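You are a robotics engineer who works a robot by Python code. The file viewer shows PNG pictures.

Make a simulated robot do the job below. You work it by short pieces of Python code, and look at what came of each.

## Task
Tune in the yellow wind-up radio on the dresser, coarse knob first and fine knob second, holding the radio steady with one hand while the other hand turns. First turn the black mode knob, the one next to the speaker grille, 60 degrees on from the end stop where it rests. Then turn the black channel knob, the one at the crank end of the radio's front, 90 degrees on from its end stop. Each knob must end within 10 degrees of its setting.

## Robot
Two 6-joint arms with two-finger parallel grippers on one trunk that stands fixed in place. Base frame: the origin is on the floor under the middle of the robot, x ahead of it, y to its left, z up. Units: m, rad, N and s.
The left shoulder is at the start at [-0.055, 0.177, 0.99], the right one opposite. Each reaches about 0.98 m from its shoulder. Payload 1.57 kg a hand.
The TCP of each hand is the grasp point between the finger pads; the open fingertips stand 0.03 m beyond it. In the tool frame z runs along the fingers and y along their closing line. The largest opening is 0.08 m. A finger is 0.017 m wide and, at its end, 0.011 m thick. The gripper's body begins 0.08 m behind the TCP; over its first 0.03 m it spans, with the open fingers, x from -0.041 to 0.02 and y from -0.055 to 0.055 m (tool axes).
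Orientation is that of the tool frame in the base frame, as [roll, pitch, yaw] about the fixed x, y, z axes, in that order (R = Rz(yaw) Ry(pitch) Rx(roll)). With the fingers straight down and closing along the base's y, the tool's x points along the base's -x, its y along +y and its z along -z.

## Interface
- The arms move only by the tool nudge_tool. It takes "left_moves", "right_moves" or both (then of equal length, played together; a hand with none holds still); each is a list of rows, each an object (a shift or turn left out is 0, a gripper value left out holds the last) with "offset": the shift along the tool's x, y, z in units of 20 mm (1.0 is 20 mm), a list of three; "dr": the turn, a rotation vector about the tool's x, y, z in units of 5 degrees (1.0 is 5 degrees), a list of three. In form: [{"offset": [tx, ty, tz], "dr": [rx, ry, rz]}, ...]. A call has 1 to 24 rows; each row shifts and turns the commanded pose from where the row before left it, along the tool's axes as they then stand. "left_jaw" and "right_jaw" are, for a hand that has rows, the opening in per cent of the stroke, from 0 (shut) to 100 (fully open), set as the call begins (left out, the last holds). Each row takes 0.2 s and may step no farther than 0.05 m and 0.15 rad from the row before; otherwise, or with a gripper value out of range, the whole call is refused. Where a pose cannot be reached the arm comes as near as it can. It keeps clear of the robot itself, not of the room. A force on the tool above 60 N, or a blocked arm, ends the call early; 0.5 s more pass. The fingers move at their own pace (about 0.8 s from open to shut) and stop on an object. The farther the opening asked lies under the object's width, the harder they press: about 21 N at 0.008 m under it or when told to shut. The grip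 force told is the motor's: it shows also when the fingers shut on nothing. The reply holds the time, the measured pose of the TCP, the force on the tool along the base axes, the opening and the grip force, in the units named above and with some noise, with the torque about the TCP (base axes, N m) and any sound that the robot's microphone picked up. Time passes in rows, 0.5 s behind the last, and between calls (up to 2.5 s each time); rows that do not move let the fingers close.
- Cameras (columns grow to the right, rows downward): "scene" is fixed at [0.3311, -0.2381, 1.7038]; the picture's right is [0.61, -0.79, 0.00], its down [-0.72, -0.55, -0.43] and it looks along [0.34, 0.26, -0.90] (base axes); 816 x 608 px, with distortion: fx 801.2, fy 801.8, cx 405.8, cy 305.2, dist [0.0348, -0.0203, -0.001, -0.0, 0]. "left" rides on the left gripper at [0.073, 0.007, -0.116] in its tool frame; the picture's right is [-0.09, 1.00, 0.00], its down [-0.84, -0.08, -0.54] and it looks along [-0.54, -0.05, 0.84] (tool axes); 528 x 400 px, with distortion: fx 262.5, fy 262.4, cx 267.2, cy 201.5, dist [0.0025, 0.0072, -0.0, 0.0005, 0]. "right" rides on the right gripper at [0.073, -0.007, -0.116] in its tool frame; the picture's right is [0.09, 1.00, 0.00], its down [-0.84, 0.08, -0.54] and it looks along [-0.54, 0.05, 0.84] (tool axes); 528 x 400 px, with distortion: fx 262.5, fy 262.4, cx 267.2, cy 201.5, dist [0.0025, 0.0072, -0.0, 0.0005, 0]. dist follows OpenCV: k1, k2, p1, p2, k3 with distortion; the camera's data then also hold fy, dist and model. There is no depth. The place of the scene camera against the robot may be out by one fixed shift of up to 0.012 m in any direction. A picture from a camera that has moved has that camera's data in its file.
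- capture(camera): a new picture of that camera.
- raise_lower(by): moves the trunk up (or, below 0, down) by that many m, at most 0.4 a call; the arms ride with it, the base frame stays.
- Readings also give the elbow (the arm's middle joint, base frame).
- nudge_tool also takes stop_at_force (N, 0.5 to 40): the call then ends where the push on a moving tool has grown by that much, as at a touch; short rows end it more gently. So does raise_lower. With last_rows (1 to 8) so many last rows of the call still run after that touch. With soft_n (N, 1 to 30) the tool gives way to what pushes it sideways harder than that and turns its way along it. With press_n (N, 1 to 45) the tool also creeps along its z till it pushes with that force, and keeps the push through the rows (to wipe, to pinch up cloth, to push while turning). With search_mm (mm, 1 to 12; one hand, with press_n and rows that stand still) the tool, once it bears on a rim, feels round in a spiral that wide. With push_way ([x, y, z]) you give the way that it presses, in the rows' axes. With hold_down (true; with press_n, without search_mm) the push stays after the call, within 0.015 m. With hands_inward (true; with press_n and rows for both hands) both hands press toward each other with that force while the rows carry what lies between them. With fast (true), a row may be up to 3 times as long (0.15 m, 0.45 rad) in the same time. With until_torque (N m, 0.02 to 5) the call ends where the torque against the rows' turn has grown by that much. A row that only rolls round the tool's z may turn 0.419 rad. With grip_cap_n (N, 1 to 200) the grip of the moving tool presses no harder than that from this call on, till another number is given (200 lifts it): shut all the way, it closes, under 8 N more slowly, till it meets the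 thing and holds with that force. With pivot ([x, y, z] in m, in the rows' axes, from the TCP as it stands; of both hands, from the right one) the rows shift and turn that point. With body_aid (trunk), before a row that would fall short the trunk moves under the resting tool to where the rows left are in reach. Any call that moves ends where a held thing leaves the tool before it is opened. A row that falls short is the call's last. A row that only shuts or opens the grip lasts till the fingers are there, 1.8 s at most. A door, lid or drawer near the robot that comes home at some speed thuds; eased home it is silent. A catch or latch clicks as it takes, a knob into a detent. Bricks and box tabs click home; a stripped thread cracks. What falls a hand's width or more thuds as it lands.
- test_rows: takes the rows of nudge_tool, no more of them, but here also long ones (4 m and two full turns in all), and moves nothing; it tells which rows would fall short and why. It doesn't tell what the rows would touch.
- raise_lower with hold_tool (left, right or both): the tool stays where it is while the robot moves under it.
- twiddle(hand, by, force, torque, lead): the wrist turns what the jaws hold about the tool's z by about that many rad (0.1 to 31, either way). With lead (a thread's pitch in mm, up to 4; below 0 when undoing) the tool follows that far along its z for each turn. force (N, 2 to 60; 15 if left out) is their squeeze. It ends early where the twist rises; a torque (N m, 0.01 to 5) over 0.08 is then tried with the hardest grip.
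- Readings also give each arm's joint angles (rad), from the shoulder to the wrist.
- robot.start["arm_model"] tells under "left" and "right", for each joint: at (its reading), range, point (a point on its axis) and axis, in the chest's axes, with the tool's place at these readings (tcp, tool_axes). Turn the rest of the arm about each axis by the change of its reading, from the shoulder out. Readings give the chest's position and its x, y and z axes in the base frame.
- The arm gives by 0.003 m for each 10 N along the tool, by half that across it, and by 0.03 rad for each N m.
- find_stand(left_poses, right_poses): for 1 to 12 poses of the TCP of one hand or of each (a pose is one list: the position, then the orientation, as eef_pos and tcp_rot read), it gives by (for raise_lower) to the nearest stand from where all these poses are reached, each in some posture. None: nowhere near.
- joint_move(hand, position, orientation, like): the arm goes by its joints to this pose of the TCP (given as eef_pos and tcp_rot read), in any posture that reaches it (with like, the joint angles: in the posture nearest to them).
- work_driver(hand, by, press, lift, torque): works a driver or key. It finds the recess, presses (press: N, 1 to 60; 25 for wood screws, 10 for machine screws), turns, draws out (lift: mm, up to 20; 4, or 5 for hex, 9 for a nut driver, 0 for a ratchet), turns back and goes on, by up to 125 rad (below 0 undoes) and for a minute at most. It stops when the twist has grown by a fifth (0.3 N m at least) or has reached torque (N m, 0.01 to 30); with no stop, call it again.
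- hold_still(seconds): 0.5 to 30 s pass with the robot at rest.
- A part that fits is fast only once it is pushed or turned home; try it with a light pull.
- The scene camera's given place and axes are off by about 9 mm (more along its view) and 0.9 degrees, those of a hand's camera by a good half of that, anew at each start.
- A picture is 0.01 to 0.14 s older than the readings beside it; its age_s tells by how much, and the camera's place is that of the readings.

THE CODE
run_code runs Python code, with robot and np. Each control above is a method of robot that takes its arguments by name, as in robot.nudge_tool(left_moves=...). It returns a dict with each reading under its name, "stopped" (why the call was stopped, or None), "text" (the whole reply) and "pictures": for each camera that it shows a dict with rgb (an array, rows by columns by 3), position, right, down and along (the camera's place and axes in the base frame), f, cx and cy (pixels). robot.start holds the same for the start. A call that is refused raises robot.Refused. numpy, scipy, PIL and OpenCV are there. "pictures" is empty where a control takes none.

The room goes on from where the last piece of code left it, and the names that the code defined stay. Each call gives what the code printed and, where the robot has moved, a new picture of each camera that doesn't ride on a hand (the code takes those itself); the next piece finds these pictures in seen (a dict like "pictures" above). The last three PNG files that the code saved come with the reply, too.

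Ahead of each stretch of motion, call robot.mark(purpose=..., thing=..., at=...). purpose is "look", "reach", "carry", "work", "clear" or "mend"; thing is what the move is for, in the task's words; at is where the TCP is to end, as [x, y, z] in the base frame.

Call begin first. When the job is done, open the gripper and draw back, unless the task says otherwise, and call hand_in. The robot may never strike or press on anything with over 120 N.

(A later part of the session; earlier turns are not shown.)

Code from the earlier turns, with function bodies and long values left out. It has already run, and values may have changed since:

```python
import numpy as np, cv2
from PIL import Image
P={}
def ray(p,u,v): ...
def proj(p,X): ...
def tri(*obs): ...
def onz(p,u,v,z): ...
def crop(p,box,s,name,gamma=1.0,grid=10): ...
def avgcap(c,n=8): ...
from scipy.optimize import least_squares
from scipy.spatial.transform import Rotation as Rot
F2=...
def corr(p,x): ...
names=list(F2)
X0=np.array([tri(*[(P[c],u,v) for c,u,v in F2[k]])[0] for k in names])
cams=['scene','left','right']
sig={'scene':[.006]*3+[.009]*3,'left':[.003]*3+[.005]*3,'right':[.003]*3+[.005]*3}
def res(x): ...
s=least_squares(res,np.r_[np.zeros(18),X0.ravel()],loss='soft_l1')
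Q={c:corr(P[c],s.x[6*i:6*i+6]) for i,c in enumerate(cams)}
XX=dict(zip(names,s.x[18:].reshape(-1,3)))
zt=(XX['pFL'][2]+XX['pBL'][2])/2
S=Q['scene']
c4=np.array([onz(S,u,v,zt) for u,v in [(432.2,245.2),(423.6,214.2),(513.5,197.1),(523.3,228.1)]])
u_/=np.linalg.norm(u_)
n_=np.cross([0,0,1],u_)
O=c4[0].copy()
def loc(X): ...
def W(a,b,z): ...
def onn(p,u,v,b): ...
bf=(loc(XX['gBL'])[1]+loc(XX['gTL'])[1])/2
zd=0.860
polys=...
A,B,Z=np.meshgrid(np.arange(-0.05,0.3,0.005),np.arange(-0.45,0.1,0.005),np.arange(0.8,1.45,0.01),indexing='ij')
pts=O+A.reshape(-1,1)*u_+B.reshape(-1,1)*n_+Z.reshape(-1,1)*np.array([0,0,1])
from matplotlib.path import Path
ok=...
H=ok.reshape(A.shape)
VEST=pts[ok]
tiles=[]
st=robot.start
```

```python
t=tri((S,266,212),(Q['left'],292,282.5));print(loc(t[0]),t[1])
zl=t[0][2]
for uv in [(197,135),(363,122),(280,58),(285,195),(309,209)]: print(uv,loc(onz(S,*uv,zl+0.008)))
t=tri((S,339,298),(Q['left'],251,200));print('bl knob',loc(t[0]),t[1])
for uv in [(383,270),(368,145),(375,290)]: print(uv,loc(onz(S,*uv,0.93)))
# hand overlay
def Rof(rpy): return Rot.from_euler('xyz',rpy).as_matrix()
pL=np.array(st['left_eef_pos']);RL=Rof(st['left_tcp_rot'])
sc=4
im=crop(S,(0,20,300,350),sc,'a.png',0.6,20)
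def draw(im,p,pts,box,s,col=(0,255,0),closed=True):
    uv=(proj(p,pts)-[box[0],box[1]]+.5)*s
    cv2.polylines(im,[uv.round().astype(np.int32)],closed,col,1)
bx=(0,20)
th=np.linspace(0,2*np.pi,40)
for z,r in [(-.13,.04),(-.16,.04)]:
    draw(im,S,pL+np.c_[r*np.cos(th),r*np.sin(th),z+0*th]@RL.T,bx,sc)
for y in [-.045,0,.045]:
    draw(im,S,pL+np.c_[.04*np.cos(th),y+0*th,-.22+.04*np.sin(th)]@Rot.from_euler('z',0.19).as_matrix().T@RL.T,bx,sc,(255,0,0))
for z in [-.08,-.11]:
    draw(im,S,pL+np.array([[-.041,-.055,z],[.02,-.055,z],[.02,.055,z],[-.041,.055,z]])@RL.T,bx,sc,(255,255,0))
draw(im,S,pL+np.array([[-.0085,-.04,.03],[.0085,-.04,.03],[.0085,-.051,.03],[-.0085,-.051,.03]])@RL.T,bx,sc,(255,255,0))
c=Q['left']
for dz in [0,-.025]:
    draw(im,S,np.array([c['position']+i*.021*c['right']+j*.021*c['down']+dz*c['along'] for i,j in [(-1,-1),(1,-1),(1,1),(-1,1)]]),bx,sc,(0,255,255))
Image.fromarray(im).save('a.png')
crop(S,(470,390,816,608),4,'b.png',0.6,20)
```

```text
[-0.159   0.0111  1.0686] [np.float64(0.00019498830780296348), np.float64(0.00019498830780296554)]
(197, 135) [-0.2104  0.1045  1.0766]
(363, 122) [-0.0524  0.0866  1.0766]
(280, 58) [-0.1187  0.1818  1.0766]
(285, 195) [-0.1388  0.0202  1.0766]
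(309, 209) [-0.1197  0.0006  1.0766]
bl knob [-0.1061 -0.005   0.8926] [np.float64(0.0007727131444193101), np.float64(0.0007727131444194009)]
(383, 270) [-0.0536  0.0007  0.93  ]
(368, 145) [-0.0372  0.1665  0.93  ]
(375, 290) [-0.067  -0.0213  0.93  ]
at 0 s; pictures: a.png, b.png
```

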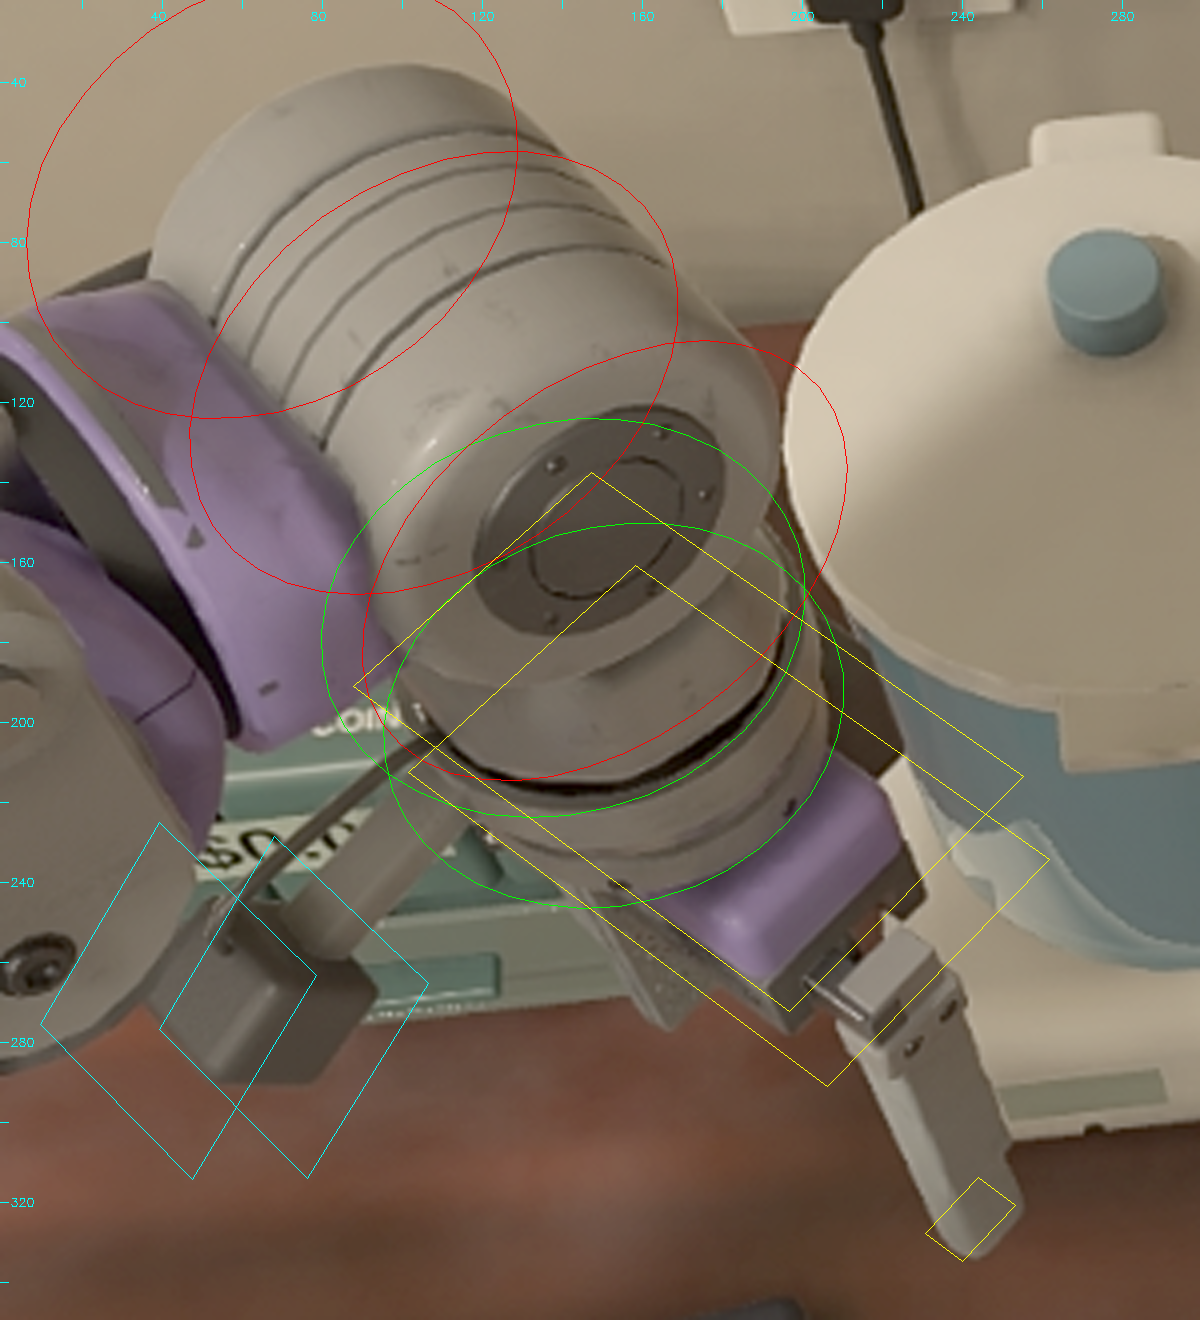

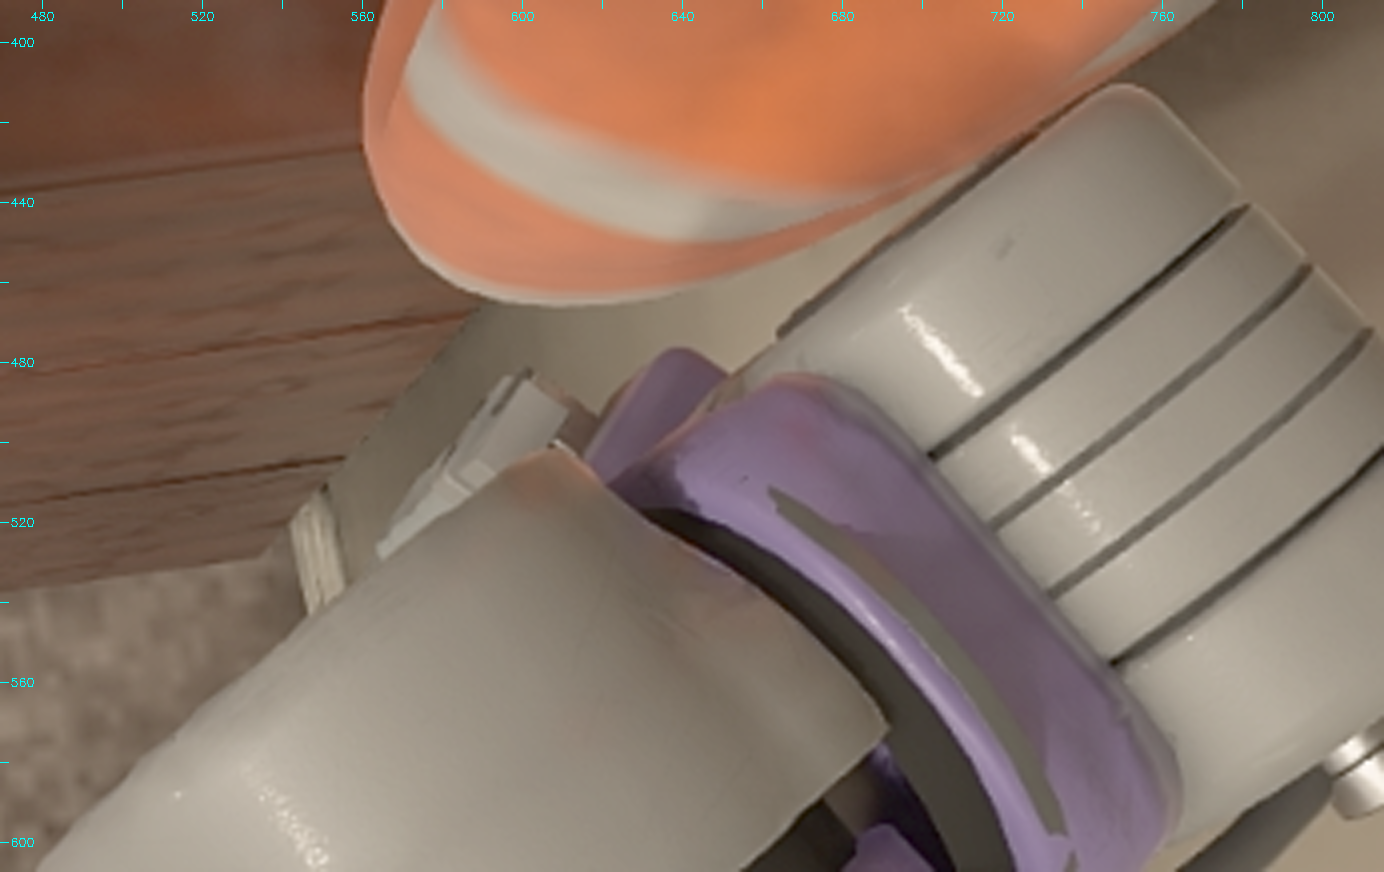

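```python
from scipy.spatial import cKDTree
B3=np.c_[u_,n_,[0,0,1]]   # local -> base
def locs(X): return (np.atleast_2d(X)-O)@B3
def rpy(Rm): return Rot.from_matrix(Rm).as_euler('xyz')
def hold_pose(a,z,th,b=0.0195):
    th=np.radians(th);zt=np.array([np.sin(th),0,-np.cos(th)]);y=np.array([0,1.,0]);x=np.cross(y,zt)
    return W(a,b,z),B3@np.c_[x,y,zt]
def knob_pose(k,al,ps,camout=True,off=0.021,back=0):
    al,ps=np.radians([al,ps]);r=np.array([-np.cos(ps),0,np.sin(ps)]);m=np.array([0,-1.,0])
    d=np.cos(al)*m+np.sin(al)*r;x=np.sin(al)*m-np.cos(al)*r
    if not camout:x=-x
    z=-d;y=np.cross(z,x)
    return W(*(np.array(k)+(off+back)*d)),B3@np.c_[x,y,z]
K1=np.array([.0905,-.031,.891]);K2=np.array([.1465,-.031,.891])
pl=lambda p:[float(v) for v in list(p[0])+list(rpy(p[1]))]
for a,th in [(.02,10),(.02,15),(.02,20),(.03,20),(.03,25),(.04,30),(.05,35)]:
    r=robot.find_stand(left_poses=[pl(hold_pose(a,.965,th))]);print(a,th,r['text'])
for al in [40,55,65]:
  for co in [True,False]:
    r=robot.find_stand(right_poses=[pl(knob_pose(K2,al,ps,co)) for ps in [25,45,70]]);print(al,co,r['text'])
```

```text
0.02 10 by: None
0.02 15 by: None
0.02 20 by: None
0.03 20 by: None
0.03 25 by: None
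0.04 30 by: None
0.05 35 by: 0.0
40 True by: 0.0
40 False by: 0.0
55 True by: 0.0
55 False by: 0.0
65 True by: 0.0
65 False by: 0.0
at 0 s; pictures: scene
```

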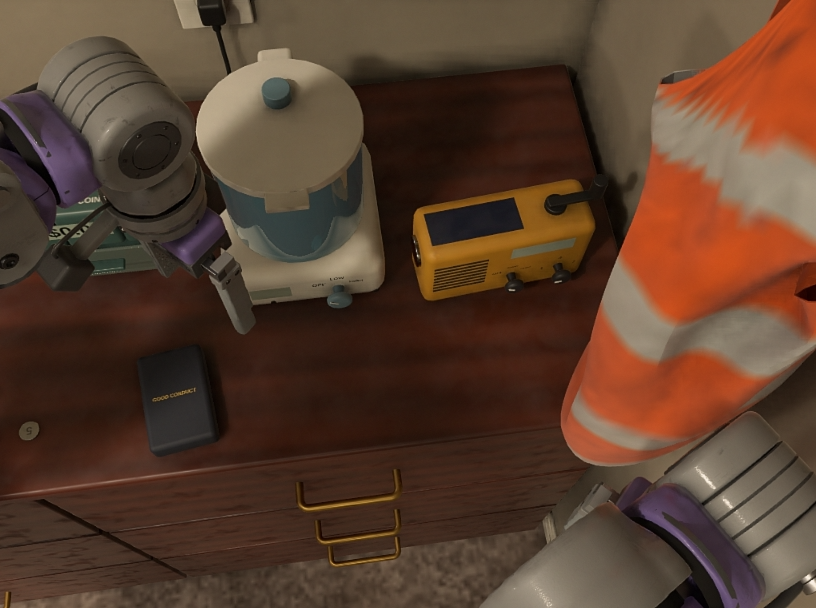

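```python
CH=np.array(st['chest position']);CA=np.array(st['chest axes']).T  # columns = axes
L1,L2=0.3432,0.3168
def ik(hand,p,Rm,CH=CH,CA=CA):
    sgn=1 if hand=='left' else -1
    w=CA.T@(p-0.22*Rm[:,2]-CH)-np.array([.03,sgn*.1766,0])
    yaw=np.arctan2(w[1],w[0]);h=np.hypot(w[0],w[1])-0.1;v=w[2];D=np.hypot(h,v)
    Dc=min(D,L1+L2-1e-6);ang=np.arctan2(h,v)
    q2=ang-np.arccos((L1**2+Dc**2-L2**2)/(2*L1*Dc));q4=ang+np.arccos((L2**2+Dc**2-L1**2)/(2*L2*Dc))
    f=np.array([np.cos(yaw),np.sin(yaw),0]);zc=np.array([0,0,1.]);l=np.cross(zc,f)
    sh=np.array([.03,sgn*.1766,0]);el=sh+L1*(np.sin(q2)*f+np.cos(q2)*zc);j5=el+L2*(np.sin(q4)*f+np.cos(q4)*zc)
    z=CA.T@Rm[:,2];q6=np.arccos(z@f);q5=np.arctan2(z@l,-z@zc)
    ax6=np.cross(f,z);ax6/=np.linalg.norm(ax6);y=CA.T@Rm[:,1]
    q7=np.arctan2(np.cross(ax6,y)@z,ax6@y)
    return dict(D=D,q=np.array([sgn*yaw,q2,0,q4,-sgn*q5,q6,-sgn*q7]),el=CH+CA@el,j5=CH+CA@j5,w=p-.22*Rm[:,2],ax6=CA@ax6)
print(ik('left',pL,RL)['q'],ik('right',np.array(st['right_eef_pos']),Rof(st['right_tcp_rot']))['q'])
for a in [0.0,0.01,0.02,0.035,.05]:
    for th in [15,20,24,27,30,33,36]:
        ps=hold_pose(a,.96,th);r=robot.find_stand(left_poses=[pl(ps)]);print(a,th,r['text'],round(ik('left',*ps)['D'],4),loc(ik('left',*ps)['w']))
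        if r['by']==0:break
```

```text
[-0.1897  0.2072  0.      1.3879 -0.0281  1.4284  0.1934] [ 0.2924  0.3251  0.      1.3636  0.0422  1.433  -0.2959]
0.0 15 by: None 0.6499 [-0.0569  0.0195  1.1725]
0.0 20 by: None 0.6329 [-0.0752  0.0195  1.1667]
0.0 24 by: 0.0 0.6194 [-0.0895  0.0195  1.161 ]
0.01 15 by: None 0.6582 [-0.0469  0.0195  1.1725]
0.01 20 by: None 0.6412 [-0.0652  0.0195  1.1667]
0.01 24 by: 0.0 0.6277 [-0.0795  0.0195  1.161 ]
0.02 15 by: None 0.6666 [-0.0369  0.0195  1.1725]
0.02 20 by: None 0.6496 [-0.0552  0.0195  1.1667]
0.02 24 by: None 0.636 [-0.0695  0.0195  1.161 ]
0.02 27 by: 0.0 0.6259 [-0.0799  0.0195  1.156 ]
0.035 15 by: None 0.6793 [-0.0219  0.0195  1.1725]
0.035 20 by: None 0.6622 [-0.0402  0.0195  1.1667]
0.035 24 by: None 0.6485 [-0.0545  0.0195  1.161 ]
0.035 27 by: None 0.6384 [-0.0649  0.0195  1.156 ]
0.035 30 by: 0.0 0.6284 [-0.075   0.0195  1.1505]
0.05 15 by: None 0.6921 [-0.0069  0.0195  1.1725]
0.05 20 by: None 0.6749 [-0.0252  0.0195  1.1667]
0.05 24 by: None 0.6612 [-0.0395  0.0195  1.161 ]
0.05 27 by: None 0.651 [-0.0499  0.0195  1.156 ]
0.05 30 by: None 0.641 [-0.06    0.0195  1.1505]
0.05 33 by: None 0.6311 [-0.0698  0.0195  1.1445]
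0.05 36 by: 0.0 0.6214 [-0.0793  0.0195  1.138 ]
at 0 s; pictures: scene
```

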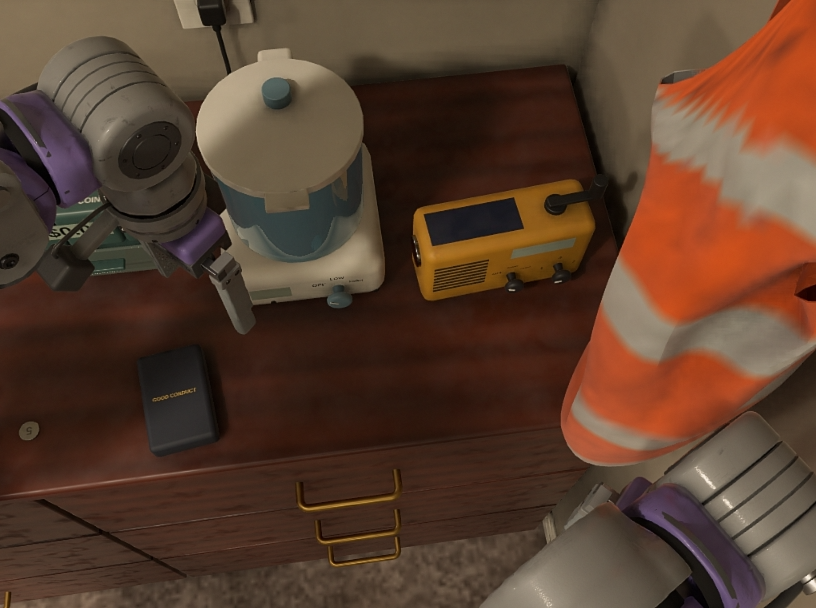

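```python
def hand_spheres(hand,p,Rm,w=0.08,arm=True):
    S_=[];tags=[]
    def add(x,r,t):S_.append(list(x)+[r]);tags.append(t)
    for sy in [-1,1]:
        for z in np.linspace(.0245,-.055,9):
            for x in [-.0035,.0035]:
                add(p+Rm@[x,sy*(w/2+.0055+(.002 if z<-.01 else 0)),z],.006+(.002 if z<-.01 else 0),'finger')
        for x in [-.005,.005]: add(p+Rm@[x,sy*(w/2+.005),-.07],.012,'body')
        for x in [-.01,.01]:
            for z in [-.09,-.11]: add(p+Rm@[x,sy*max(.034,w/2+.004),z],.013,'body')
        for z in [-.09,-.11]: add(p+Rm@[-.03,sy*.02,z],.012,'body')
    for z in [-.125,-.145,-.165,-.19]: add(p+Rm@[0,0,z],.037,'barrel')
    add(p+Rm@[.079,.007 if hand=='left' else -.007,-.126],.024,'cam');add(p+Rm@[.05,0,-.14],.015,'cam')
    k=ik(hand,p,Rm)
    for y in [-.018,0,.018]: add(k['w']+y*k['ax6'],.039,'wrist')
    if arm:
        for t in [.4,.7,1.]: add(k['w']+(k['j5']-k['w'])*t,.048,'fore')
        for t in np.linspace(.15,1,6): add(k['j5']+(k['el']-k['j5'])*t,.055,'arm')
    return np.array(S_),np.array(tags),k
def sbox(X,c,h):
    q=np.abs(X-c)-h;return np.linalg.norm(np.maximum(q,0),axis=1)+np.minimum(q.max(1),0)
def scyl(X,c,r,z1):
    q=np.c_[np.linalg.norm(X[:,:2]-c,axis=1)-r,X[:,2]-z1];return np.linalg.norm(np.maximum(q,0),axis=1)+np.minimum(q.max(1),0)
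VT=cKDTree(VEST)
def env(Sp):
    X=locs(Sp[:,:3]);r=Sp[:,3];o={}
    q=np.c_[(-0.181-0.087*X[:,0])-X[:,1],X[:,2]-zd];o['dresser']=np.linalg.norm(np.maximum(q,0),axis=1)+np.minimum(q.max(1),0)-r
    o['radio']=sbox(X,np.array([.083,.0195,.9]),np.array([.095,.0355,.066])-.01)-.01-r
    o['crank']=sbox(X,np.array([.165,.02,.98]),np.array([.04,.012,.025]))-r
    o['blender']=np.min([scyl(X,[-.131,.098],.081,1.08),scyl(X,[-.131,.098],.015,1.115),sbox(X,np.array([-.131,.098,.9]),np.array([.087,.087,.05])),sbox(X,np.array([-.139,.015,1.06]),np.array([.021,.012,.018])),sbox(X,np.array([-.106,0,.893]),np.array([.015,.018,.015]))],0)-r
    o['vest']=VT.query(Sp[:,:3])[0]-r
    o['wall']=(0.245+0.087*X[:,1])-X[:,0]-r
    o['case']=sbox(X,np.array([-.3,-.075,.87]),np.array([.04,.06,.012]))-r
    return o
def clr(hand,p,Rm,w,skipf=True):
    Sp,tg,k=hand_spheres(hand,p,Rm,w);o=env(Sp);out={}
    for n,d in o.items():
        d=d.copy()
        if n=='radio' and skipf:d[tg=='finger']=1
        i=d.argmin();out[n]=(round(float(d[i]),3),str(tg[i]))
    return out,k
def pair(pl_,pr_,wl=.072,wr=.03):
    A_,ta,_=hand_spheres('left',*pl_,wl);B_,tb,_=hand_spheres('right',*pr_,wr)
    d=np.linalg.norm(A_[:,None,:3]-B_[None,:,:3],axis=2)-A_[:,None,3]-B_[None,:,3]
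    i,j=np.unravel_index(d.argmin(),d.shape);return round(float(d[i,j]),3),str(ta[i]),str(tb[j])
def hold2(a,ztip,th,tilt,b=0.0195):
    th=np.radians(th);zt=np.array([np.sin(th),0,-np.cos(th)]);y=np.array([0,-1.,0]);x=np.cross(y,zt)
    Rm=B3@np.c_[x,y,zt]@Rot.from_euler('x',np.radians(tilt)).as_matrix()
    return W(a,b,ztip)-0.02*Rm[:,2],Rm
for a,th,ti in [(.04,30,0),(.055,35,0),(.04,28,5),(.055,32,5),(.04,27,8),(.055,31,8),(.07,36,8),(.03,24,8)]:
    hp=hold2(a,.946,th,ti);c,k=clr('left',*hp,.08);print(a,th,ti,c['blender'],c['radio'],round(k['D'],3),k['q'],loc(k['w']))
HP=hold2(.04,.946,28,6)
for K in [K1,K2]:
  for co in [True,False]:
    for al in [30,40,50,60,70]:
        row=[]
        for ps in [10,20,30,50,60,70,80,90]:
            kp=knob_pose(K,al,ps,co);c,k=clr('right',*kp,.03);c['left']=pair(HP,kp)
            n=min(c,key=lambda n:c[n][0]);row.append(f"{ps}:{c[n][0]*1000:.0f}{n[:2]}/{c[n][-1][:3]}")
        print(K[0],co,al,' '.join(row))
```

```text
0.04 30 0 (0.001, 'barrel') (0.047, 'body') 0.625 [-0.1872  0.8273  0.      1.4803  0.27    0.9831  2.5235] [-0.08    0.0195  1.1538]
0.055 35 0 (-0.001, 'barrel') (0.042, 'body') 0.62 [-0.1848  0.8203  0.      1.5221  0.3357  0.9137  2.4834] [-0.0827  0.0195  1.1426]
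0.04 28 5 (0.015, 'barrel') (0.047, 'body') 0.623 [-0.2204  0.8118  0.      1.4859  0.1358  0.9588  2.6248] [-0.0722 -0.0014  1.1571]
0.055 32 5 (0.016, 'barrel') (0.044, 'body') 0.621 [-0.2204  0.8166  0.      1.508   0.1795  0.8987  2.6047] [-0.0717 -0.0014  1.1488]
0.04 27 8 (0.02, 'body') (0.047, 'body') 0.621 [-0.2402  0.8035  0.      1.4924  0.0551  0.9478  2.6856] [-0.0679 -0.0139  1.1578]
0.055 31 8 (0.025, 'barrel') (0.044, 'body') 0.619 [-0.2401  0.8082  0.      1.5138  0.0941  0.8859  2.6715] [-0.0674 -0.0139  1.1497]
0.07 36 8 (0.023, 'wrist') (0.039, 'body') 0.614 [-0.238   0.8043  0.      1.5533  0.1495  0.8096  2.6454] [-0.0697 -0.0139  1.1383]
0.03 24 8 (0.017, 'body') (0.049, 'body') 0.624 [-0.2413  0.8074  0.      1.4722  0.027   0.9944  2.6951] [-0.0667 -0.0139  1.1631]
0.0905 True 30 10:-15ve/cam 20:-17ve/cam 30:-18ve/cam 50:-21ve/cam 60:-21ve/cam 70:-21ve/wri 80:-38ve/wri 90:-38ve/for
0.0905 True 40 10:-4dr/bod 20:4dr/fin 30:3ve/cam 50:-7ve/cam 60:-12ve/cam 70:-15ve/cam 80:-37ve/wri 90:-40ve/for
0.0905 True 50 10:-2dr/bod 20:4dr/fin 30:5dr/fin 50:8dr/fin 60:2ve/cam 70:-7ve/cam 80:-25ve/wri 90:-34ve/wri
0.0905 True 60 10:0dr/bod 20:4dr/fin 30:5dr/fin 50:8dr/fin 60:11dr/fin 70:8ve/cam 80:-7ve/wri 90:-33ve/wri
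0.0905 True 70 10:2dr/bod 20:4dr/fin 30:5dr/fin 50:-3le/bod 60:-8le/bod 70:-3le/bod 80:6ve/cam 90:-17ve/wri
0.0905 False 30 10:-7dr/bod 20:2dr/bod 30:5dr/fin 50:8dr/fin 60:-1ve/wri 70:-21ve/wri 80:-38ve/wri 90:-38ve/for
0.0905 False 40 10:-4dr/bod 20:4dr/fin 30:5dr/fin 50:8dr/fin 60:10dr/fin 70:-14ve/wri 80:-37ve/wri 90:-40ve/for
0.0905 False 50 10:-2dr/bod 20:4dr/fin 30:5dr/fin 50:2le/cam 60:-1le/cam 70:1ve/wri 80:-25ve/wri 90:-34ve/wri
0.0905 False 60 10:0dr/bod 20:4dr/fin 30:5dr/fin 50:-17le/cam 60:-25le/cam 70:-9le/cam 80:-7ve/wri 90:-33ve/wri
0.0905 False 70 10:-6bl/cam 20:-6bl/cam 30:1bl/cam 50:-15le/cam 60:-16le/cam 70:0le/cam 80:12le/cam 90:-17ve/wri
0.1465 True 30 10:-21ve/cam 20:-22ve/cam 30:-22ve/cam 50:-35ve/wri 60:-37ve/wri 70:-45ve/for 80:-43ve/for 90:-44ve/for
0.1465 True 40 10:-20ve/cam 20:-22ve/cam 30:-20ve/cam 50:-22ve/cam 60:-35ve/wri 70:-43ve/for 80:-45ve/for 90:-45ve/for
0.1465 True 50 10:-12ve/cam 20:-15ve/cam 30:-20ve/cam 50:-20ve/cam 60:-23ve/wri 70:-34ve/wri 80:-45ve/for 90:-47ve/for
0.1465 True 60 10:0dr/bod 20:4dr/fin 30:3ve/cam 50:-15ve/cam 60:-21ve/cam 70:-24ve/wri 80:-39ve/wri 90:-46ve/for
0.1465 True 70 10:2dr/bod 20:1le/bod 30:3le/bod 50:7ve/cam 60:-8ve/cam 70:-19ve/cam 80:-32ve/wri 90:-39ve/for
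0.1465 False 30 10:-7dr/bod 20:-7ve/bod 30:-14ve/bar 50:-35ve/wri 60:-37ve/wri 70:-45ve/for 80:-43ve/for 90:-44ve/for
0.1465 False 40 10:-4dr/bod 20:4dr/fin 30:5dr/fin 50:-22ve/wri 60:-35ve/wri 70:-43ve/for 80:-45ve/for 90:-45ve/for
0.1465 False 50 10:-2dr/bod 20:4dr/fin 30:5dr/fin 50:-1ve/wri 60:-23ve/wri 70:-34ve/wri 80:-45ve/for 90:-47ve/for
0.1465 False 60 10:0dr/bod 20:-2ra/cam 30:-8le/cam 50:-8le/cam 60:2ve/wri 70:-24ve/wri 80:-39ve/wri 90:-46ve/for
0.1465 False 70 10:-19ra/cam 20:-25ra/cam 30:-22ra/cam 50:1le/cam 60:11dr/fin 70:0ve/wri 80:-32ve/wri 90:-39ve/for
at 0 s; pictures: none, as the robot has not moved
```

```python
crop(Q['right'],(210,180,400,340),6,'a.png',0.7,10)
crop(S,(540,220,816,480),4,'b.png',0.7,10)
crop(Q['left'],(0,200,140,400),5,'c.png',0.7,10)
```

```text
at 0 s; pictures: a.png, b.png, c.png
```

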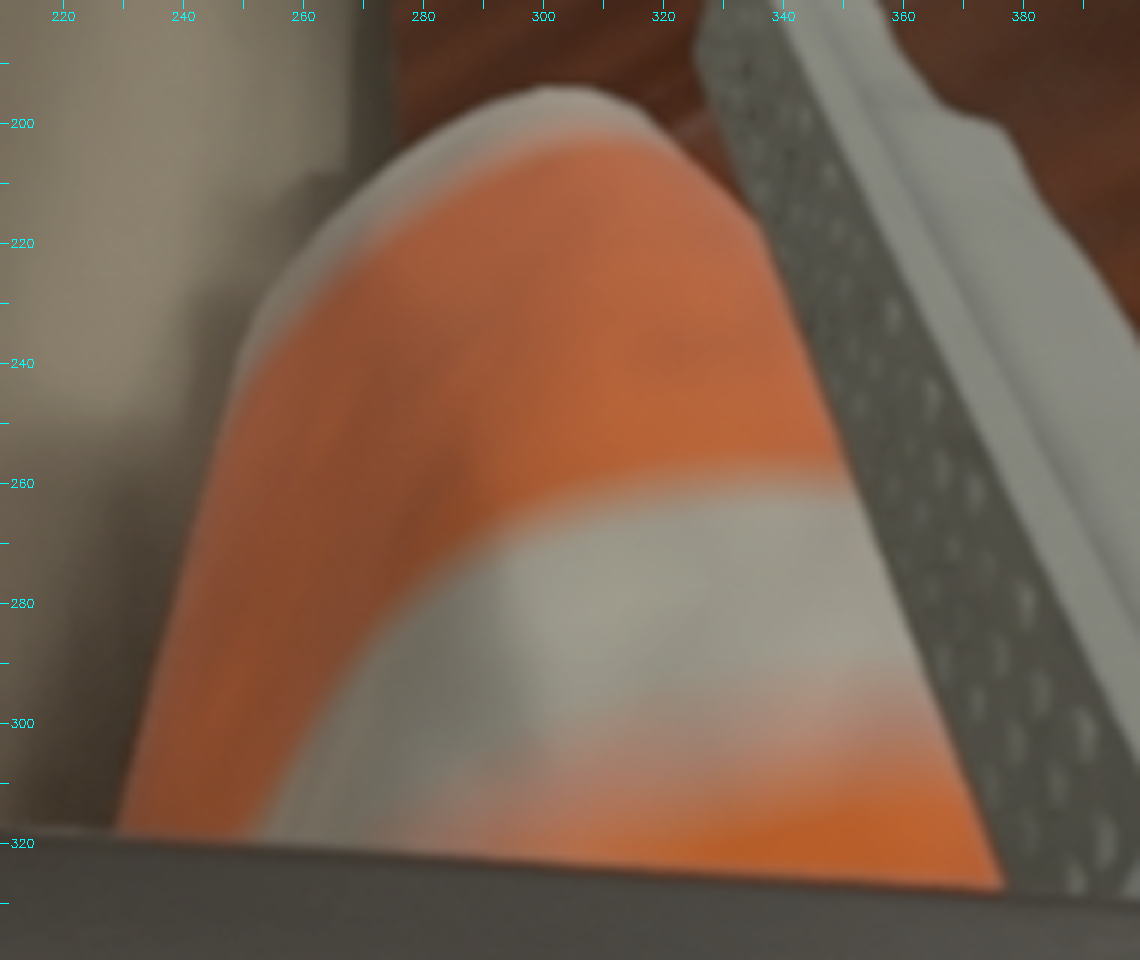

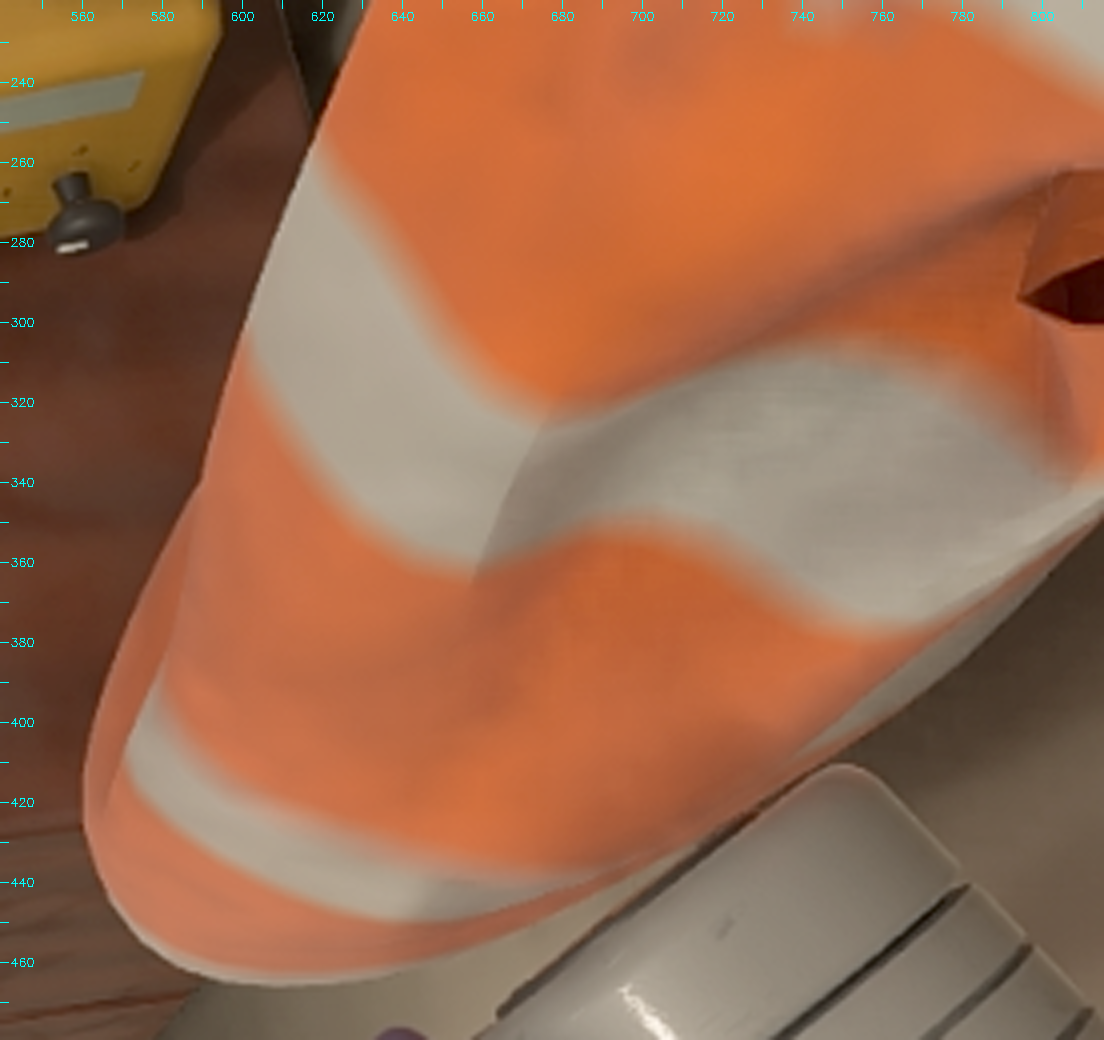

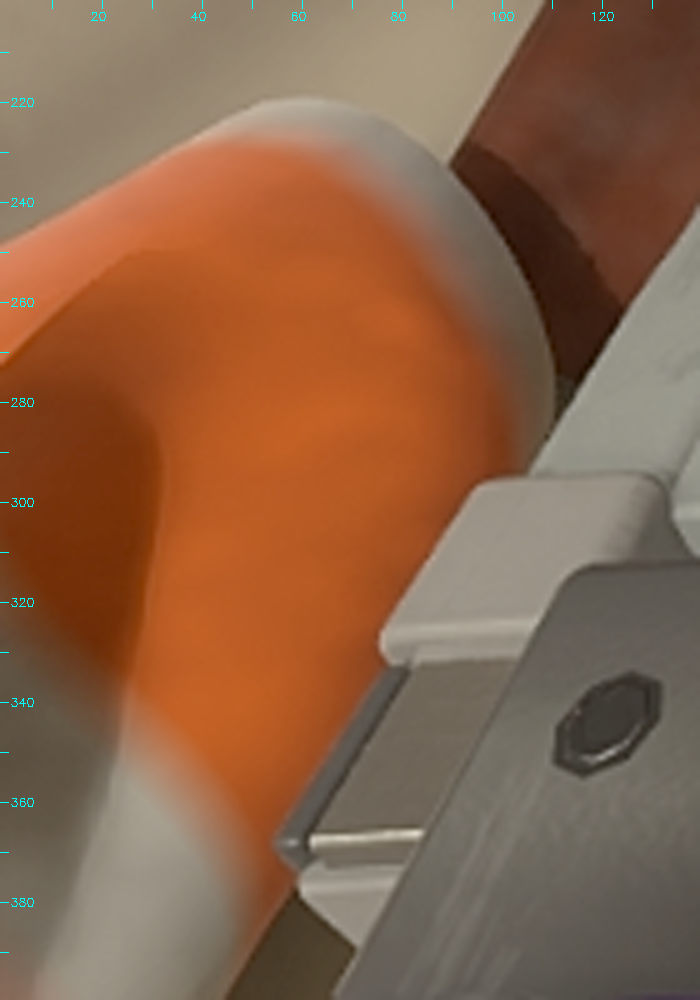

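```python
def dens(c,n=30):
    c=np.array(c,float);return np.vstack([np.linspace(c[i],c[i+1],n) for i in range(len(c)-1)])
def match(p,pts_,curve):
    cv=dens(curve)
    for uv in pts_:
        ts=[tri((p,*uv),(S,*q)) for q in cv];i=int(np.argmin([t[1][0] for t in ts]));print(uv,cv[i],loc(ts[i][0]),round(ts[i][1][0],4))
lo=[(571,409),(578,421),(595,433),(615,444),(640,450),(660,448),(690,439)]
hi=[(580,394),(590,411),(610,423),(640,435),(665,439),(690,437)]
match(Q['right'],[(265,295),(280,277),(295,267),(315,261),(335,258),(350,259)],lo)
match(Q['right'],[(300,312),(320,305),(340,302),(360,300)],hi)
match(Q['left'],[(5,322),(25,338),(40,355),(50,378)],lo)
hem=[(561,430),(566,443),(580,456),(600,462),(625,462),(650,458)]
match(Q['right'],[(260,230),(280,213),(300,203),(315,203)],hem)
match(Q['left'],[(40,228),(60,229),(75,238)],hem)
```

```text
(265, 295) [679.6552 442.1034] [ 0.1467 -0.2714  1.045 ] 0.0001
(280, 277) [655.1724 448.4828] [ 0.1287 -0.2703  1.0347] 0.0001
(295, 267) [634.8276 448.7586] [ 0.1137 -0.2659  1.0294] 0.0
(315, 261) [612.2414 442.4828] [ 0.0978 -0.2558  1.0258] 0.0001
(335, 258) [591.4828 430.5172] [ 0.0852 -0.2405  1.02  ] 0.0001
(350, 259) [577.2759 419.7586] [ 0.0765 -0.2281  1.0186] 0.0
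(300, 312) [649.4828 436.5172] [ 0.1119 -0.2684  1.0772] 0.0001
(320, 305) [629.6552 430.8621] [ 0.0992 -0.2597  1.0732] 0.0001
(340, 302) [611.0345 423.4138] [ 0.087  -0.2503  1.0719] 0.0
(360, 300) [592.7586 412.6552] [ 0.0764 -0.2377  1.0689] 0.0001
(5, 322) [571. 409.] [ 0.0782 -0.2016  1.037 ] 0.0215
(25, 338) [571. 409.] [ 0.0803 -0.1891  1.0406] 0.0345
(40, 355) [571. 409.] [ 0.079  -0.1786  1.0491] 0.0465
(50, 378) [571. 409.] [ 0.0736 -0.1699  1.0655] 0.0587
(260, 230) [650. 458.] [ 0.1653 -0.2585  0.9234] 0.0038
(280, 213) [621.5517 462.    ] [ 0.1396 -0.2509  0.9037] 0.0
(300, 203) [590.3448 459.1034] [ 0.1119 -0.24    0.8965] 0.0
(315, 203) [572.2759 448.8276] [ 0.0969 -0.2261  0.8973] 0.0
(40, 228) [584.1379 457.2414] [ 0.1034 -0.2389  0.9069] 0.0
(60, 229) [632.7586 460.7586] [ 0.173  -0.2401  0.8389] 0.0
(75, 238) [561. 430.] [ 0.0942 -0.1991  0.9022] 0.0074
at 0 s; pictures: none, as the robot has not moved
```

```python
def kpose(k,al,ps,pe,off=0.021,back=0,up=0):
    al,ps,pe=np.radians([al,ps,pe]);r=np.array([-np.cos(ps),0,np.sin(ps)]);m=np.array([0,-1.,0])
    d=np.cos(al)*m+np.sin(al)*r
    t=np.array([np.sin(pe),0,np.cos(pe)]);y=t-m*(t@d)/(m@d);y/=np.linalg.norm(y)
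    z=-d;x=np.cross(y,z)
    return W(*(np.array(k)+(off+back)*d+[0,0,up])),B3@np.c_[x,y,z]
print(np.abs(kpose(K1,40,30,30)[1]-knob_pose(K1,40,30,False)[1]).max())
HP=hold2(.05,.946,30,7)
c,k=clr('left',*HP,.08);print(c,k['D'])
def show(K,al,ps,pe,w=.03):
    kp=kpose(K,al,ps,pe);c,k=clr('right',*kp,w);c['left']=pair(HP,kp)
    print(K[0],al,ps,pe,'lat',round(np.degrees(np.arcsin(kp[1][:,1]@n_))),{n:c[n] for n in ['dresser','vest','left','radio']},np.degrees(k['q'][4:]).round())
for a in [(38,25,15),(38,40,45),(40,55,75),(42,25,15),(42,58,75),(35,25,10),(35,52,70)]:show(K1,*a)
for a in [(45,22,10),(45,22,15),(45,33,40),(47,40,55),(47,42,60),(47,42,70),(50,42,70),(44,36,70),(44,36,100)]:show(K2,*a)
```

```text
1.1102230246251565e-16
{'dresser': (0.07, 'finger'), 'radio': (0.045, 'body'), 'crank': (0.07, 'finger'), 'blender': (0.022, 'barrel'), 'vest': (0.109, 'cam'), 'wall': (0.174, 'cam'), 'case': (0.237, 'arm')} 0.6205058107037557
0.0905 38 25 15 lat 8 {'dresser': (0.004, 'finger'), 'vest': (0.051, 'body'), 'left': (0.027, 'finger', 'finger'), 'radio': (0.069, 'body')} [59. 14. 35.]
0.0905 38 40 45 lat -4 {'dresser': (0.007, 'finger'), 'vest': (0.039, 'body'), 'left': (0.037, 'finger', 'finger'), 'radio': (0.067, 'cam')} [47. 23. 78.]
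0.0905 40 55 75 lat -16 {'dresser': (0.015, 'finger'), 'vest': (0.021, 'wrist'), 'left': (0.027, 'finger', 'finger'), 'radio': (0.064, 'body')} [ 41.  33. 113.]
0.0905 42 25 15 lat 9 {'dresser': (0.004, 'finger'), 'vest': (0.059, 'body'), 'left': (0.024, 'finger', 'finger'), 'radio': (0.064, 'body')} [38. 11. 55.]
0.0905 42 58 75 lat -15 {'dresser': (0.015, 'finger'), 'vest': (0.017, 'wrist'), 'left': (0.024, 'body', 'cam'), 'radio': (0.062, 'body')} [ 37.  35. 116.]
0.0905 35 25 10 lat 10 {'dresser': (0.004, 'finger'), 'vest': (0.047, 'body'), 'left': (0.027, 'finger', 'finger'), 'radio': (0.071, 'body')} [69. 17. 21.]
0.0905 35 52 70 lat -12 {'dresser': (0.014, 'finger'), 'vest': (0.02, 'wrist'), 'left': (0.033, 'finger', 'finger'), 'radio': (0.071, 'body')} [52. 33. 98.]
0.1465 45 22 10 lat 12 {'dresser': (0.004, 'finger'), 'vest': (0.023, 'body'), 'left': (0.052, 'finger', 'cam'), 'radio': (0.043, 'cam')} [37.  9. 51.]
0.1465 45 22 15 lat 7 {'dresser': (0.004, 'finger'), 'vest': (0.021, 'body'), 'left': (0.045, 'finger', 'cam'), 'radio': (0.041, 'cam')} [37.  9. 58.]
0.1465 45 33 40 lat -7 {'dresser': (0.006, 'finger'), 'vest': (0.013, 'body'), 'left': (0.017, 'finger', 'cam'), 'radio': (0.044, 'cam')} [31. 17. 91.]
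0.1465 47 40 55 lat -16 {'dresser': (0.01, 'finger'), 'vest': (0.013, 'body'), 'left': (0.015, 'finger', 'cam'), 'radio': (0.054, 'cam')} [ 24.  22. 114.]
0.1465 47 42 60 lat -18 {'dresser': (0.011, 'finger'), 'vest': (0.009, 'wrist'), 'left': (0.021, 'body', 'cam'), 'radio': (0.055, 'body')} [ 25.  24. 118.]
0.1465 47 42 70 lat -27 {'dresser': (0.014, 'finger'), 'vest': (0.008, 'body'), 'left': (0.035, 'body', 'cam'), 'radio': (0.053, 'body')} [ 25.  24. 131.]
0.1465 50 42 70 lat -29 {'dresser': (0.014, 'finger'), 'vest': (0.014, 'body'), 'left': (0.03, 'body', 'cam'), 'radio': (0.049, 'body')} [ 15.  24. 142.]
0.1465 44 36 70 lat -28 {'dresser': (0.014, 'finger'), 'vest': (0.008, 'body'), 'left': (0.04, 'body', 'cam'), 'radio': (0.056, 'body')} [ 35.  20. 123.]
0.1465 44 36 100 lat -41 {'dresser': (0.018, 'finger'), 'vest': (0.008, 'body'), 'left': (0.043, 'finger', 'finger'), 'radio': (0.054, 'body')} [ 35.  20. 150.]
at 0 s; pictures: none, as the robot has not moved
```

```python
def rows_from(start,poses):
    p,Rm=start;rows=[]
    for q,Rn in poses:
        rows.append({'offset':[float(v) for v in Rm.T@(q-p)/.02],'dr':[float(v) for v in np.degrees(Rot.from_matrix(Rm.T@Rn).as_rotvec())/5]})
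        p,Rm=q,Rn
    return rows
def prof(n,ramp=4):
    v=np.minimum(1,np.minimum(np.arange(1,n+1),np.arange(n,0,-1))/ramp);return np.cumsum(v)/v.sum()
def bez(cps,t):
    c=np.array(cps,float)
    while len(c)>1:c=c[:-1]*(1-t)+c[1:]*t
    return c[0]
def path(a,b,n,via=(),ramp=4,rt=lambda t:t):
    rv=Rot.from_matrix(a[1].T@b[1]).as_rotvec()
    return [(bez([a[0],*via,b[0]],t),a[1]@Rot.from_rotvec(rv*rt(t)).as_matrix()) for t in prof(n,ramp)]
def meas(r,h): return np.array(r[h+'_eef_pos']),Rof(r[h+'_tcp_rot'])
def check(Lp,Rp,wl,wr,skipl=False,skipr=False):
    n=max(len(Lp),len(Rp))
    for i in range(n):
        l=Lp[min(i,len(Lp)-1)];r=Rp[min(i,len(Rp)-1)]
        w_=wr[i] if hasattr(wr,'__len__') else wr
        cl,kl=clr('left',*l,wl,skipl);cr,kr=clr('right',*r,w_,skipr)
        a=min(cl,key=lambda n:cl[n][0]);b=min(cr,key=lambda n:cr[n][0])
        print(i,'L',a,cl[a],round(kl['D'],3),'| R',b,cr[b],'vest',cr['vest'][0],np.degrees(kr['q'][[1,3,4,5,6]]).round(),'|',pair(l,r,wl,w_))
CL=meas(st,'left');CR=meas(st,'right')
LPRE=(HP[0]-0.06*HP[1][:,2],HP[1])
RPRE=kpose(K1,38,27,17,back=0.07)
Lp=path(CL,LPRE,24,via=[W(-.11,-.09,1.09),W(-.005,-.04,1.06)])
Rp=path(CR,RPRE,24,via=[W(-.03,-.34,1.05),W(-.04,-.2,.96)])
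check(Lp,Rp,.08,[.08]*5+[.04]*19)
r=robot.test_rows(left_moves=rows_from(CL,Lp),right_moves=rows_from(CR,Rp));print(r['text'])
```

```text
0 L blender (0.083, 'finger') 0.551 | R vest (-0.018, 'wrist') vest -0.018 [ 18.  79.   3.  82. -16.] | (0.249, 'arm', 'arm')
1 L blender (0.081, 'finger') 0.555 | R vest (-0.012, 'wrist') vest -0.012 [ 17.  80.   5.  81. -15.] | (0.248, 'arm', 'arm')
2 L blender (0.075, 'finger') 0.562 | R vest (-0.005, 'wrist') vest -0.005 [ 15.  82.   8.  80. -14.] | (0.246, 'arm', 'arm')
3 L blender (0.067, 'finger') 0.569 | R vest (0.003, 'wrist') vest 0.003 [ 12.  84.  12.  79. -11.] | (0.244, 'arm', 'arm')
4 L blender (0.061, 'finger') 0.577 | R vest (0.012, 'wrist') vest 0.012 [10. 87. 15. 78. -9.] | (0.227, 'finger', 'finger')
5 L blender (0.057, 'finger') 0.583 | R vest (0.021, 'wrist') vest 0.021 [ 9. 89. 19. 76. -6.] | (0.23, 'finger', 'finger')
6 L blender (0.054, 'finger') 0.589 | R vest (0.028, 'wrist') vest 0.028 [ 7. 92. 22. 74. -4.] | (0.215, 'finger', 'finger')
7 L blender (0.053, 'finger') 0.594 | R vest (0.031, 'body') vest 0.031 [ 6. 95. 26. 72. -1.] | (0.203, 'finger', 'finger')
8 L blender (0.055, 'finger') 0.598 | R vest (0.035, 'body') vest 0.035 [ 5. 98. 29. 70.  2.] | (0.194, 'finger', 'finger')
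9 L blender (0.057, 'finger') 0.602 | R vest (0.038, 'body') vest 0.038 [  5. 101.  32.  68.   4.] | (0.187, 'finger', 'finger')
10 L blender (0.059, 'finger') 0.605 | R vest (0.041, 'body') vest 0.041 [  5. 104.  35.  65.   7.] | (0.181, 'cam', 'body')
11 L blender (0.058, 'body') 0.608 | R vest (0.044, 'body') vest 0.044 [  5. 107.  38.  62.  10.] | (0.163, 'finger', 'finger')
12 L blender (0.053, 'body') 0.61 | R vest (0.045, 'body') vest 0.045 [  6. 111.  41.  58.  13.] | (0.145, 'finger', 'finger')
13 L blender (0.048, 'body') 0.611 | R vest (0.048, 'body') vest 0.048 [  7. 114.  43.  55.  16.] | (0.128, 'finger', 'finger')
14 L blender (0.044, 'body') 0.612 | R vest (0.046, 'body') vest 0.046 [  9. 118.  45.  51.  18.] | (0.114, 'finger', 'finger')
15 L blender (0.041, 'body') 0.613 | R vest (0.049, 'body') vest 0.049 [ 11. 121.  47.  47.  21.] | (0.101, 'finger', 'finger')
16 L blender (0.038, 'body') 0.613 | R vest (0.051, 'body') vest 0.051 [ 13. 125.  49.  42.  24.] | (0.091, 'finger', 'finger')
17 L blender (0.031, 'body') 0.613 | R dresser (0.049, 'finger') vest 0.053 [ 16. 128.  51.  38.  27.] | (0.082, 'finger', 'finger')
18 L blender (0.025, 'body') 0.613 | R dresser (0.042, 'finger') vest 0.053 [ 19. 131.  53.  33.  29.] | (0.076, 'finger', 'finger')
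19 L blender (0.02, 'body') 0.612 | R dresser (0.034, 'finger') vest 0.053 [ 23. 133.  55.  28.  32.] | (0.071, 'finger', 'finger')
20 L blender (0.016, 'body') 0.611 | R dresser (0.028, 'finger') vest 0.053 [ 26. 135.  57.  24.  34.] | (0.068, 'finger', 'finger')
21 L blender (0.013, 'body') 0.61 | R dresser (0.023, 'finger') vest 0.051 [ 29. 137.  58.  20.  35.] | (0.067, 'finger', 'finger')
22 L blender (0.013, 'body') 0.61 | R dresser (0.02, 'finger') vest 0.052 [ 31. 137.  59.  18.  36.] | (0.067, 'finger', 'finger')
23 L blender (0.011, 'body') 0.609 | R dresser (0.019, 'finger') vest 0.051 [ 31. 137.  60.  17.  36.] | (0.067, 'finger', 'finger')
every row is in reach
at 0 s; pictures: scene
```

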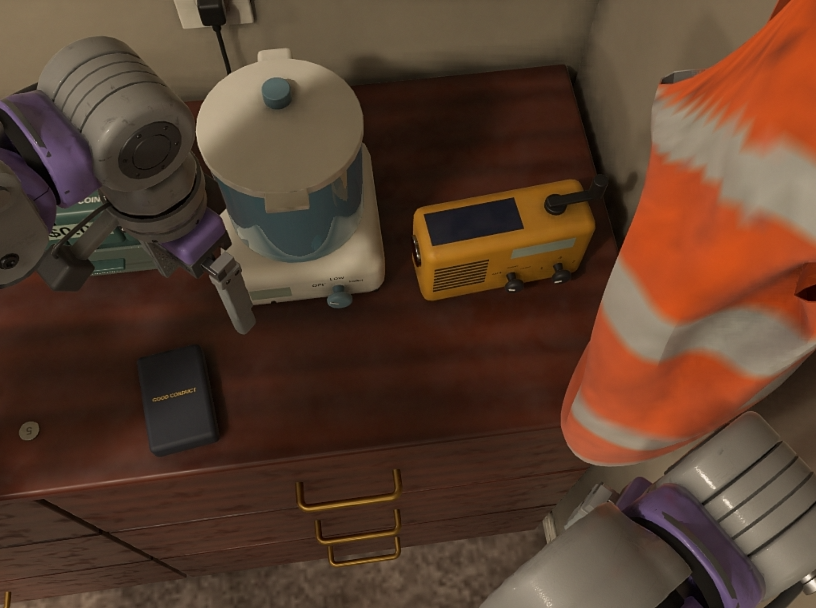

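```python
LPRE=hold2(.043,1.0,36,7)
RPRE=kpose(K1,38,27,17,back=0.06,up=0.006)
Lp=path(CL,LPRE,24,via=[W(-.11,-.09,1.09),W(.015,-.04,1.06)])
Rp=path(CR,RPRE,24,via=[W(-.035,-.345,1.05),W(-.04,-.2,.965)])
check(Lp[16:],Rp[16:],.08,.03)
t=robot.test_rows(left_moves=rows_from(CL,Lp),right_moves=rows_from(CR,Rp));print(t['text'])
def rep(r):
    print('stopped',r['stopped'])
    for h,C in [('left',CL),('right',CR)]:
        m=meas(r,h);print(h,'loc',loc(m[0]),'err mm',(m[0]-C[0])@B3*1000,'deg',np.degrees(Rot.from_matrix(m[1]@C[1].T).as_rotvec())@B3,'F',np.array(r[h+'_ft_force'])@B3,'T',np.array(r[h+'_wrist_torque'])@B3,'w',r[h+'_grip_width'],r[h+'_gripper_force'])
    print([l for l in r['text'].splitlines() if not l.startswith(('left_','right_'))])
if t['text'].startswith('every'):
    robot.mark(purpose='reach',thing='yellow wind-up radio (left hand) and its black mode knob (right hand)',at=[float(v) for v in LPRE[0]])
    r=robot.nudge_tool(left_moves=rows_from(CL,Lp),right_moves=rows_from(CR,Rp),left_jaw=100,right_jaw=37)
    CL,CR=LPRE,RPRE;rep(r)
    P1={c:avgcap(c) for c in cams}
    crop(P1['left'],(0,0,528,400),2.4,'a.png',0.6,20);crop(P1['right'],(0,0,528,400),2.4,'b.png',0.6,20)
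```

```text
0 L blender (0.035, 'body') 0.614 | R vest (0.049, 'body') vest 0.049 [ 13. 124.  49.  42.  24.] | (0.089, 'finger', 'finger')
1 L blender (0.03, 'body') 0.614 | R vest (0.05, 'body') vest 0.05 [ 16. 127.  51.  38.  27.] | (0.081, 'finger', 'finger')
2 L blender (0.025, 'body') 0.614 | R dresser (0.05, 'finger') vest 0.051 [ 19. 130.  53.  33.  29.] | (0.075, 'finger', 'finger')
3 L blender (0.021, 'body') 0.613 | R dresser (0.043, 'finger') vest 0.05 [ 23. 132.  55.  28.  32.] | (0.07, 'finger', 'finger')
4 L blender (0.019, 'body') 0.612 | R dresser (0.036, 'finger') vest 0.05 [ 26. 134.  56.  23.  34.] | (0.066, 'finger', 'finger')
5 L blender (0.015, 'body') 0.611 | R dresser (0.031, 'finger') vest 0.049 [ 29. 135.  58.  20.  36.] | (0.064, 'finger', 'finger')
6 L blender (0.013, 'body') 0.61 | R dresser (0.028, 'finger') vest 0.049 [ 31. 136.  59.  18.  36.] | (0.063, 'finger', 'finger')
7 L blender (0.013, 'body') 0.61 | R dresser (0.027, 'finger') vest 0.049 [ 32. 136.  59.  16.  37.] | (0.063, 'finger', 'finger')
every row is in reach
stopped None
left loc [0.0329 0.0162 1.0155] err mm [ 1.5474 -0.8765 -0.5597] deg [ 0.2045 -0.0969 -0.1449] F [ 0.5635 -0.0494  0.8   ] T [0.0218 0.0052 0.03  ] w 0.0801 0.1
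right loc [ 0.0456 -0.0942  0.9206] err mm [-0.5118  0.6608  0.9601] deg [ 0.2363 -0.1211  0.1284] F [ 0.4745 -0.2546  1.3   ] T [ 0.004  -0.0358  0.    ] w 0.0301 0.1
['time: 5.3', "left joints allow a turn about the tool's z of: [5.585, -0.349]", "right joints allow a turn about the tool's z of: [2.269, -3.665]", 'trunk travel left (down, up): [-0.273, 0.055]', 'chest position: [-0.085, -0.0007, 0.9942]', 'chest axes: [[0.9896, 0.0, -0.1437], [0.0, 1.0, 0.0001], [0.1437, -0.0001, 0.9896]]']
at 5 s; pictures: scene, a.png, b.png
```

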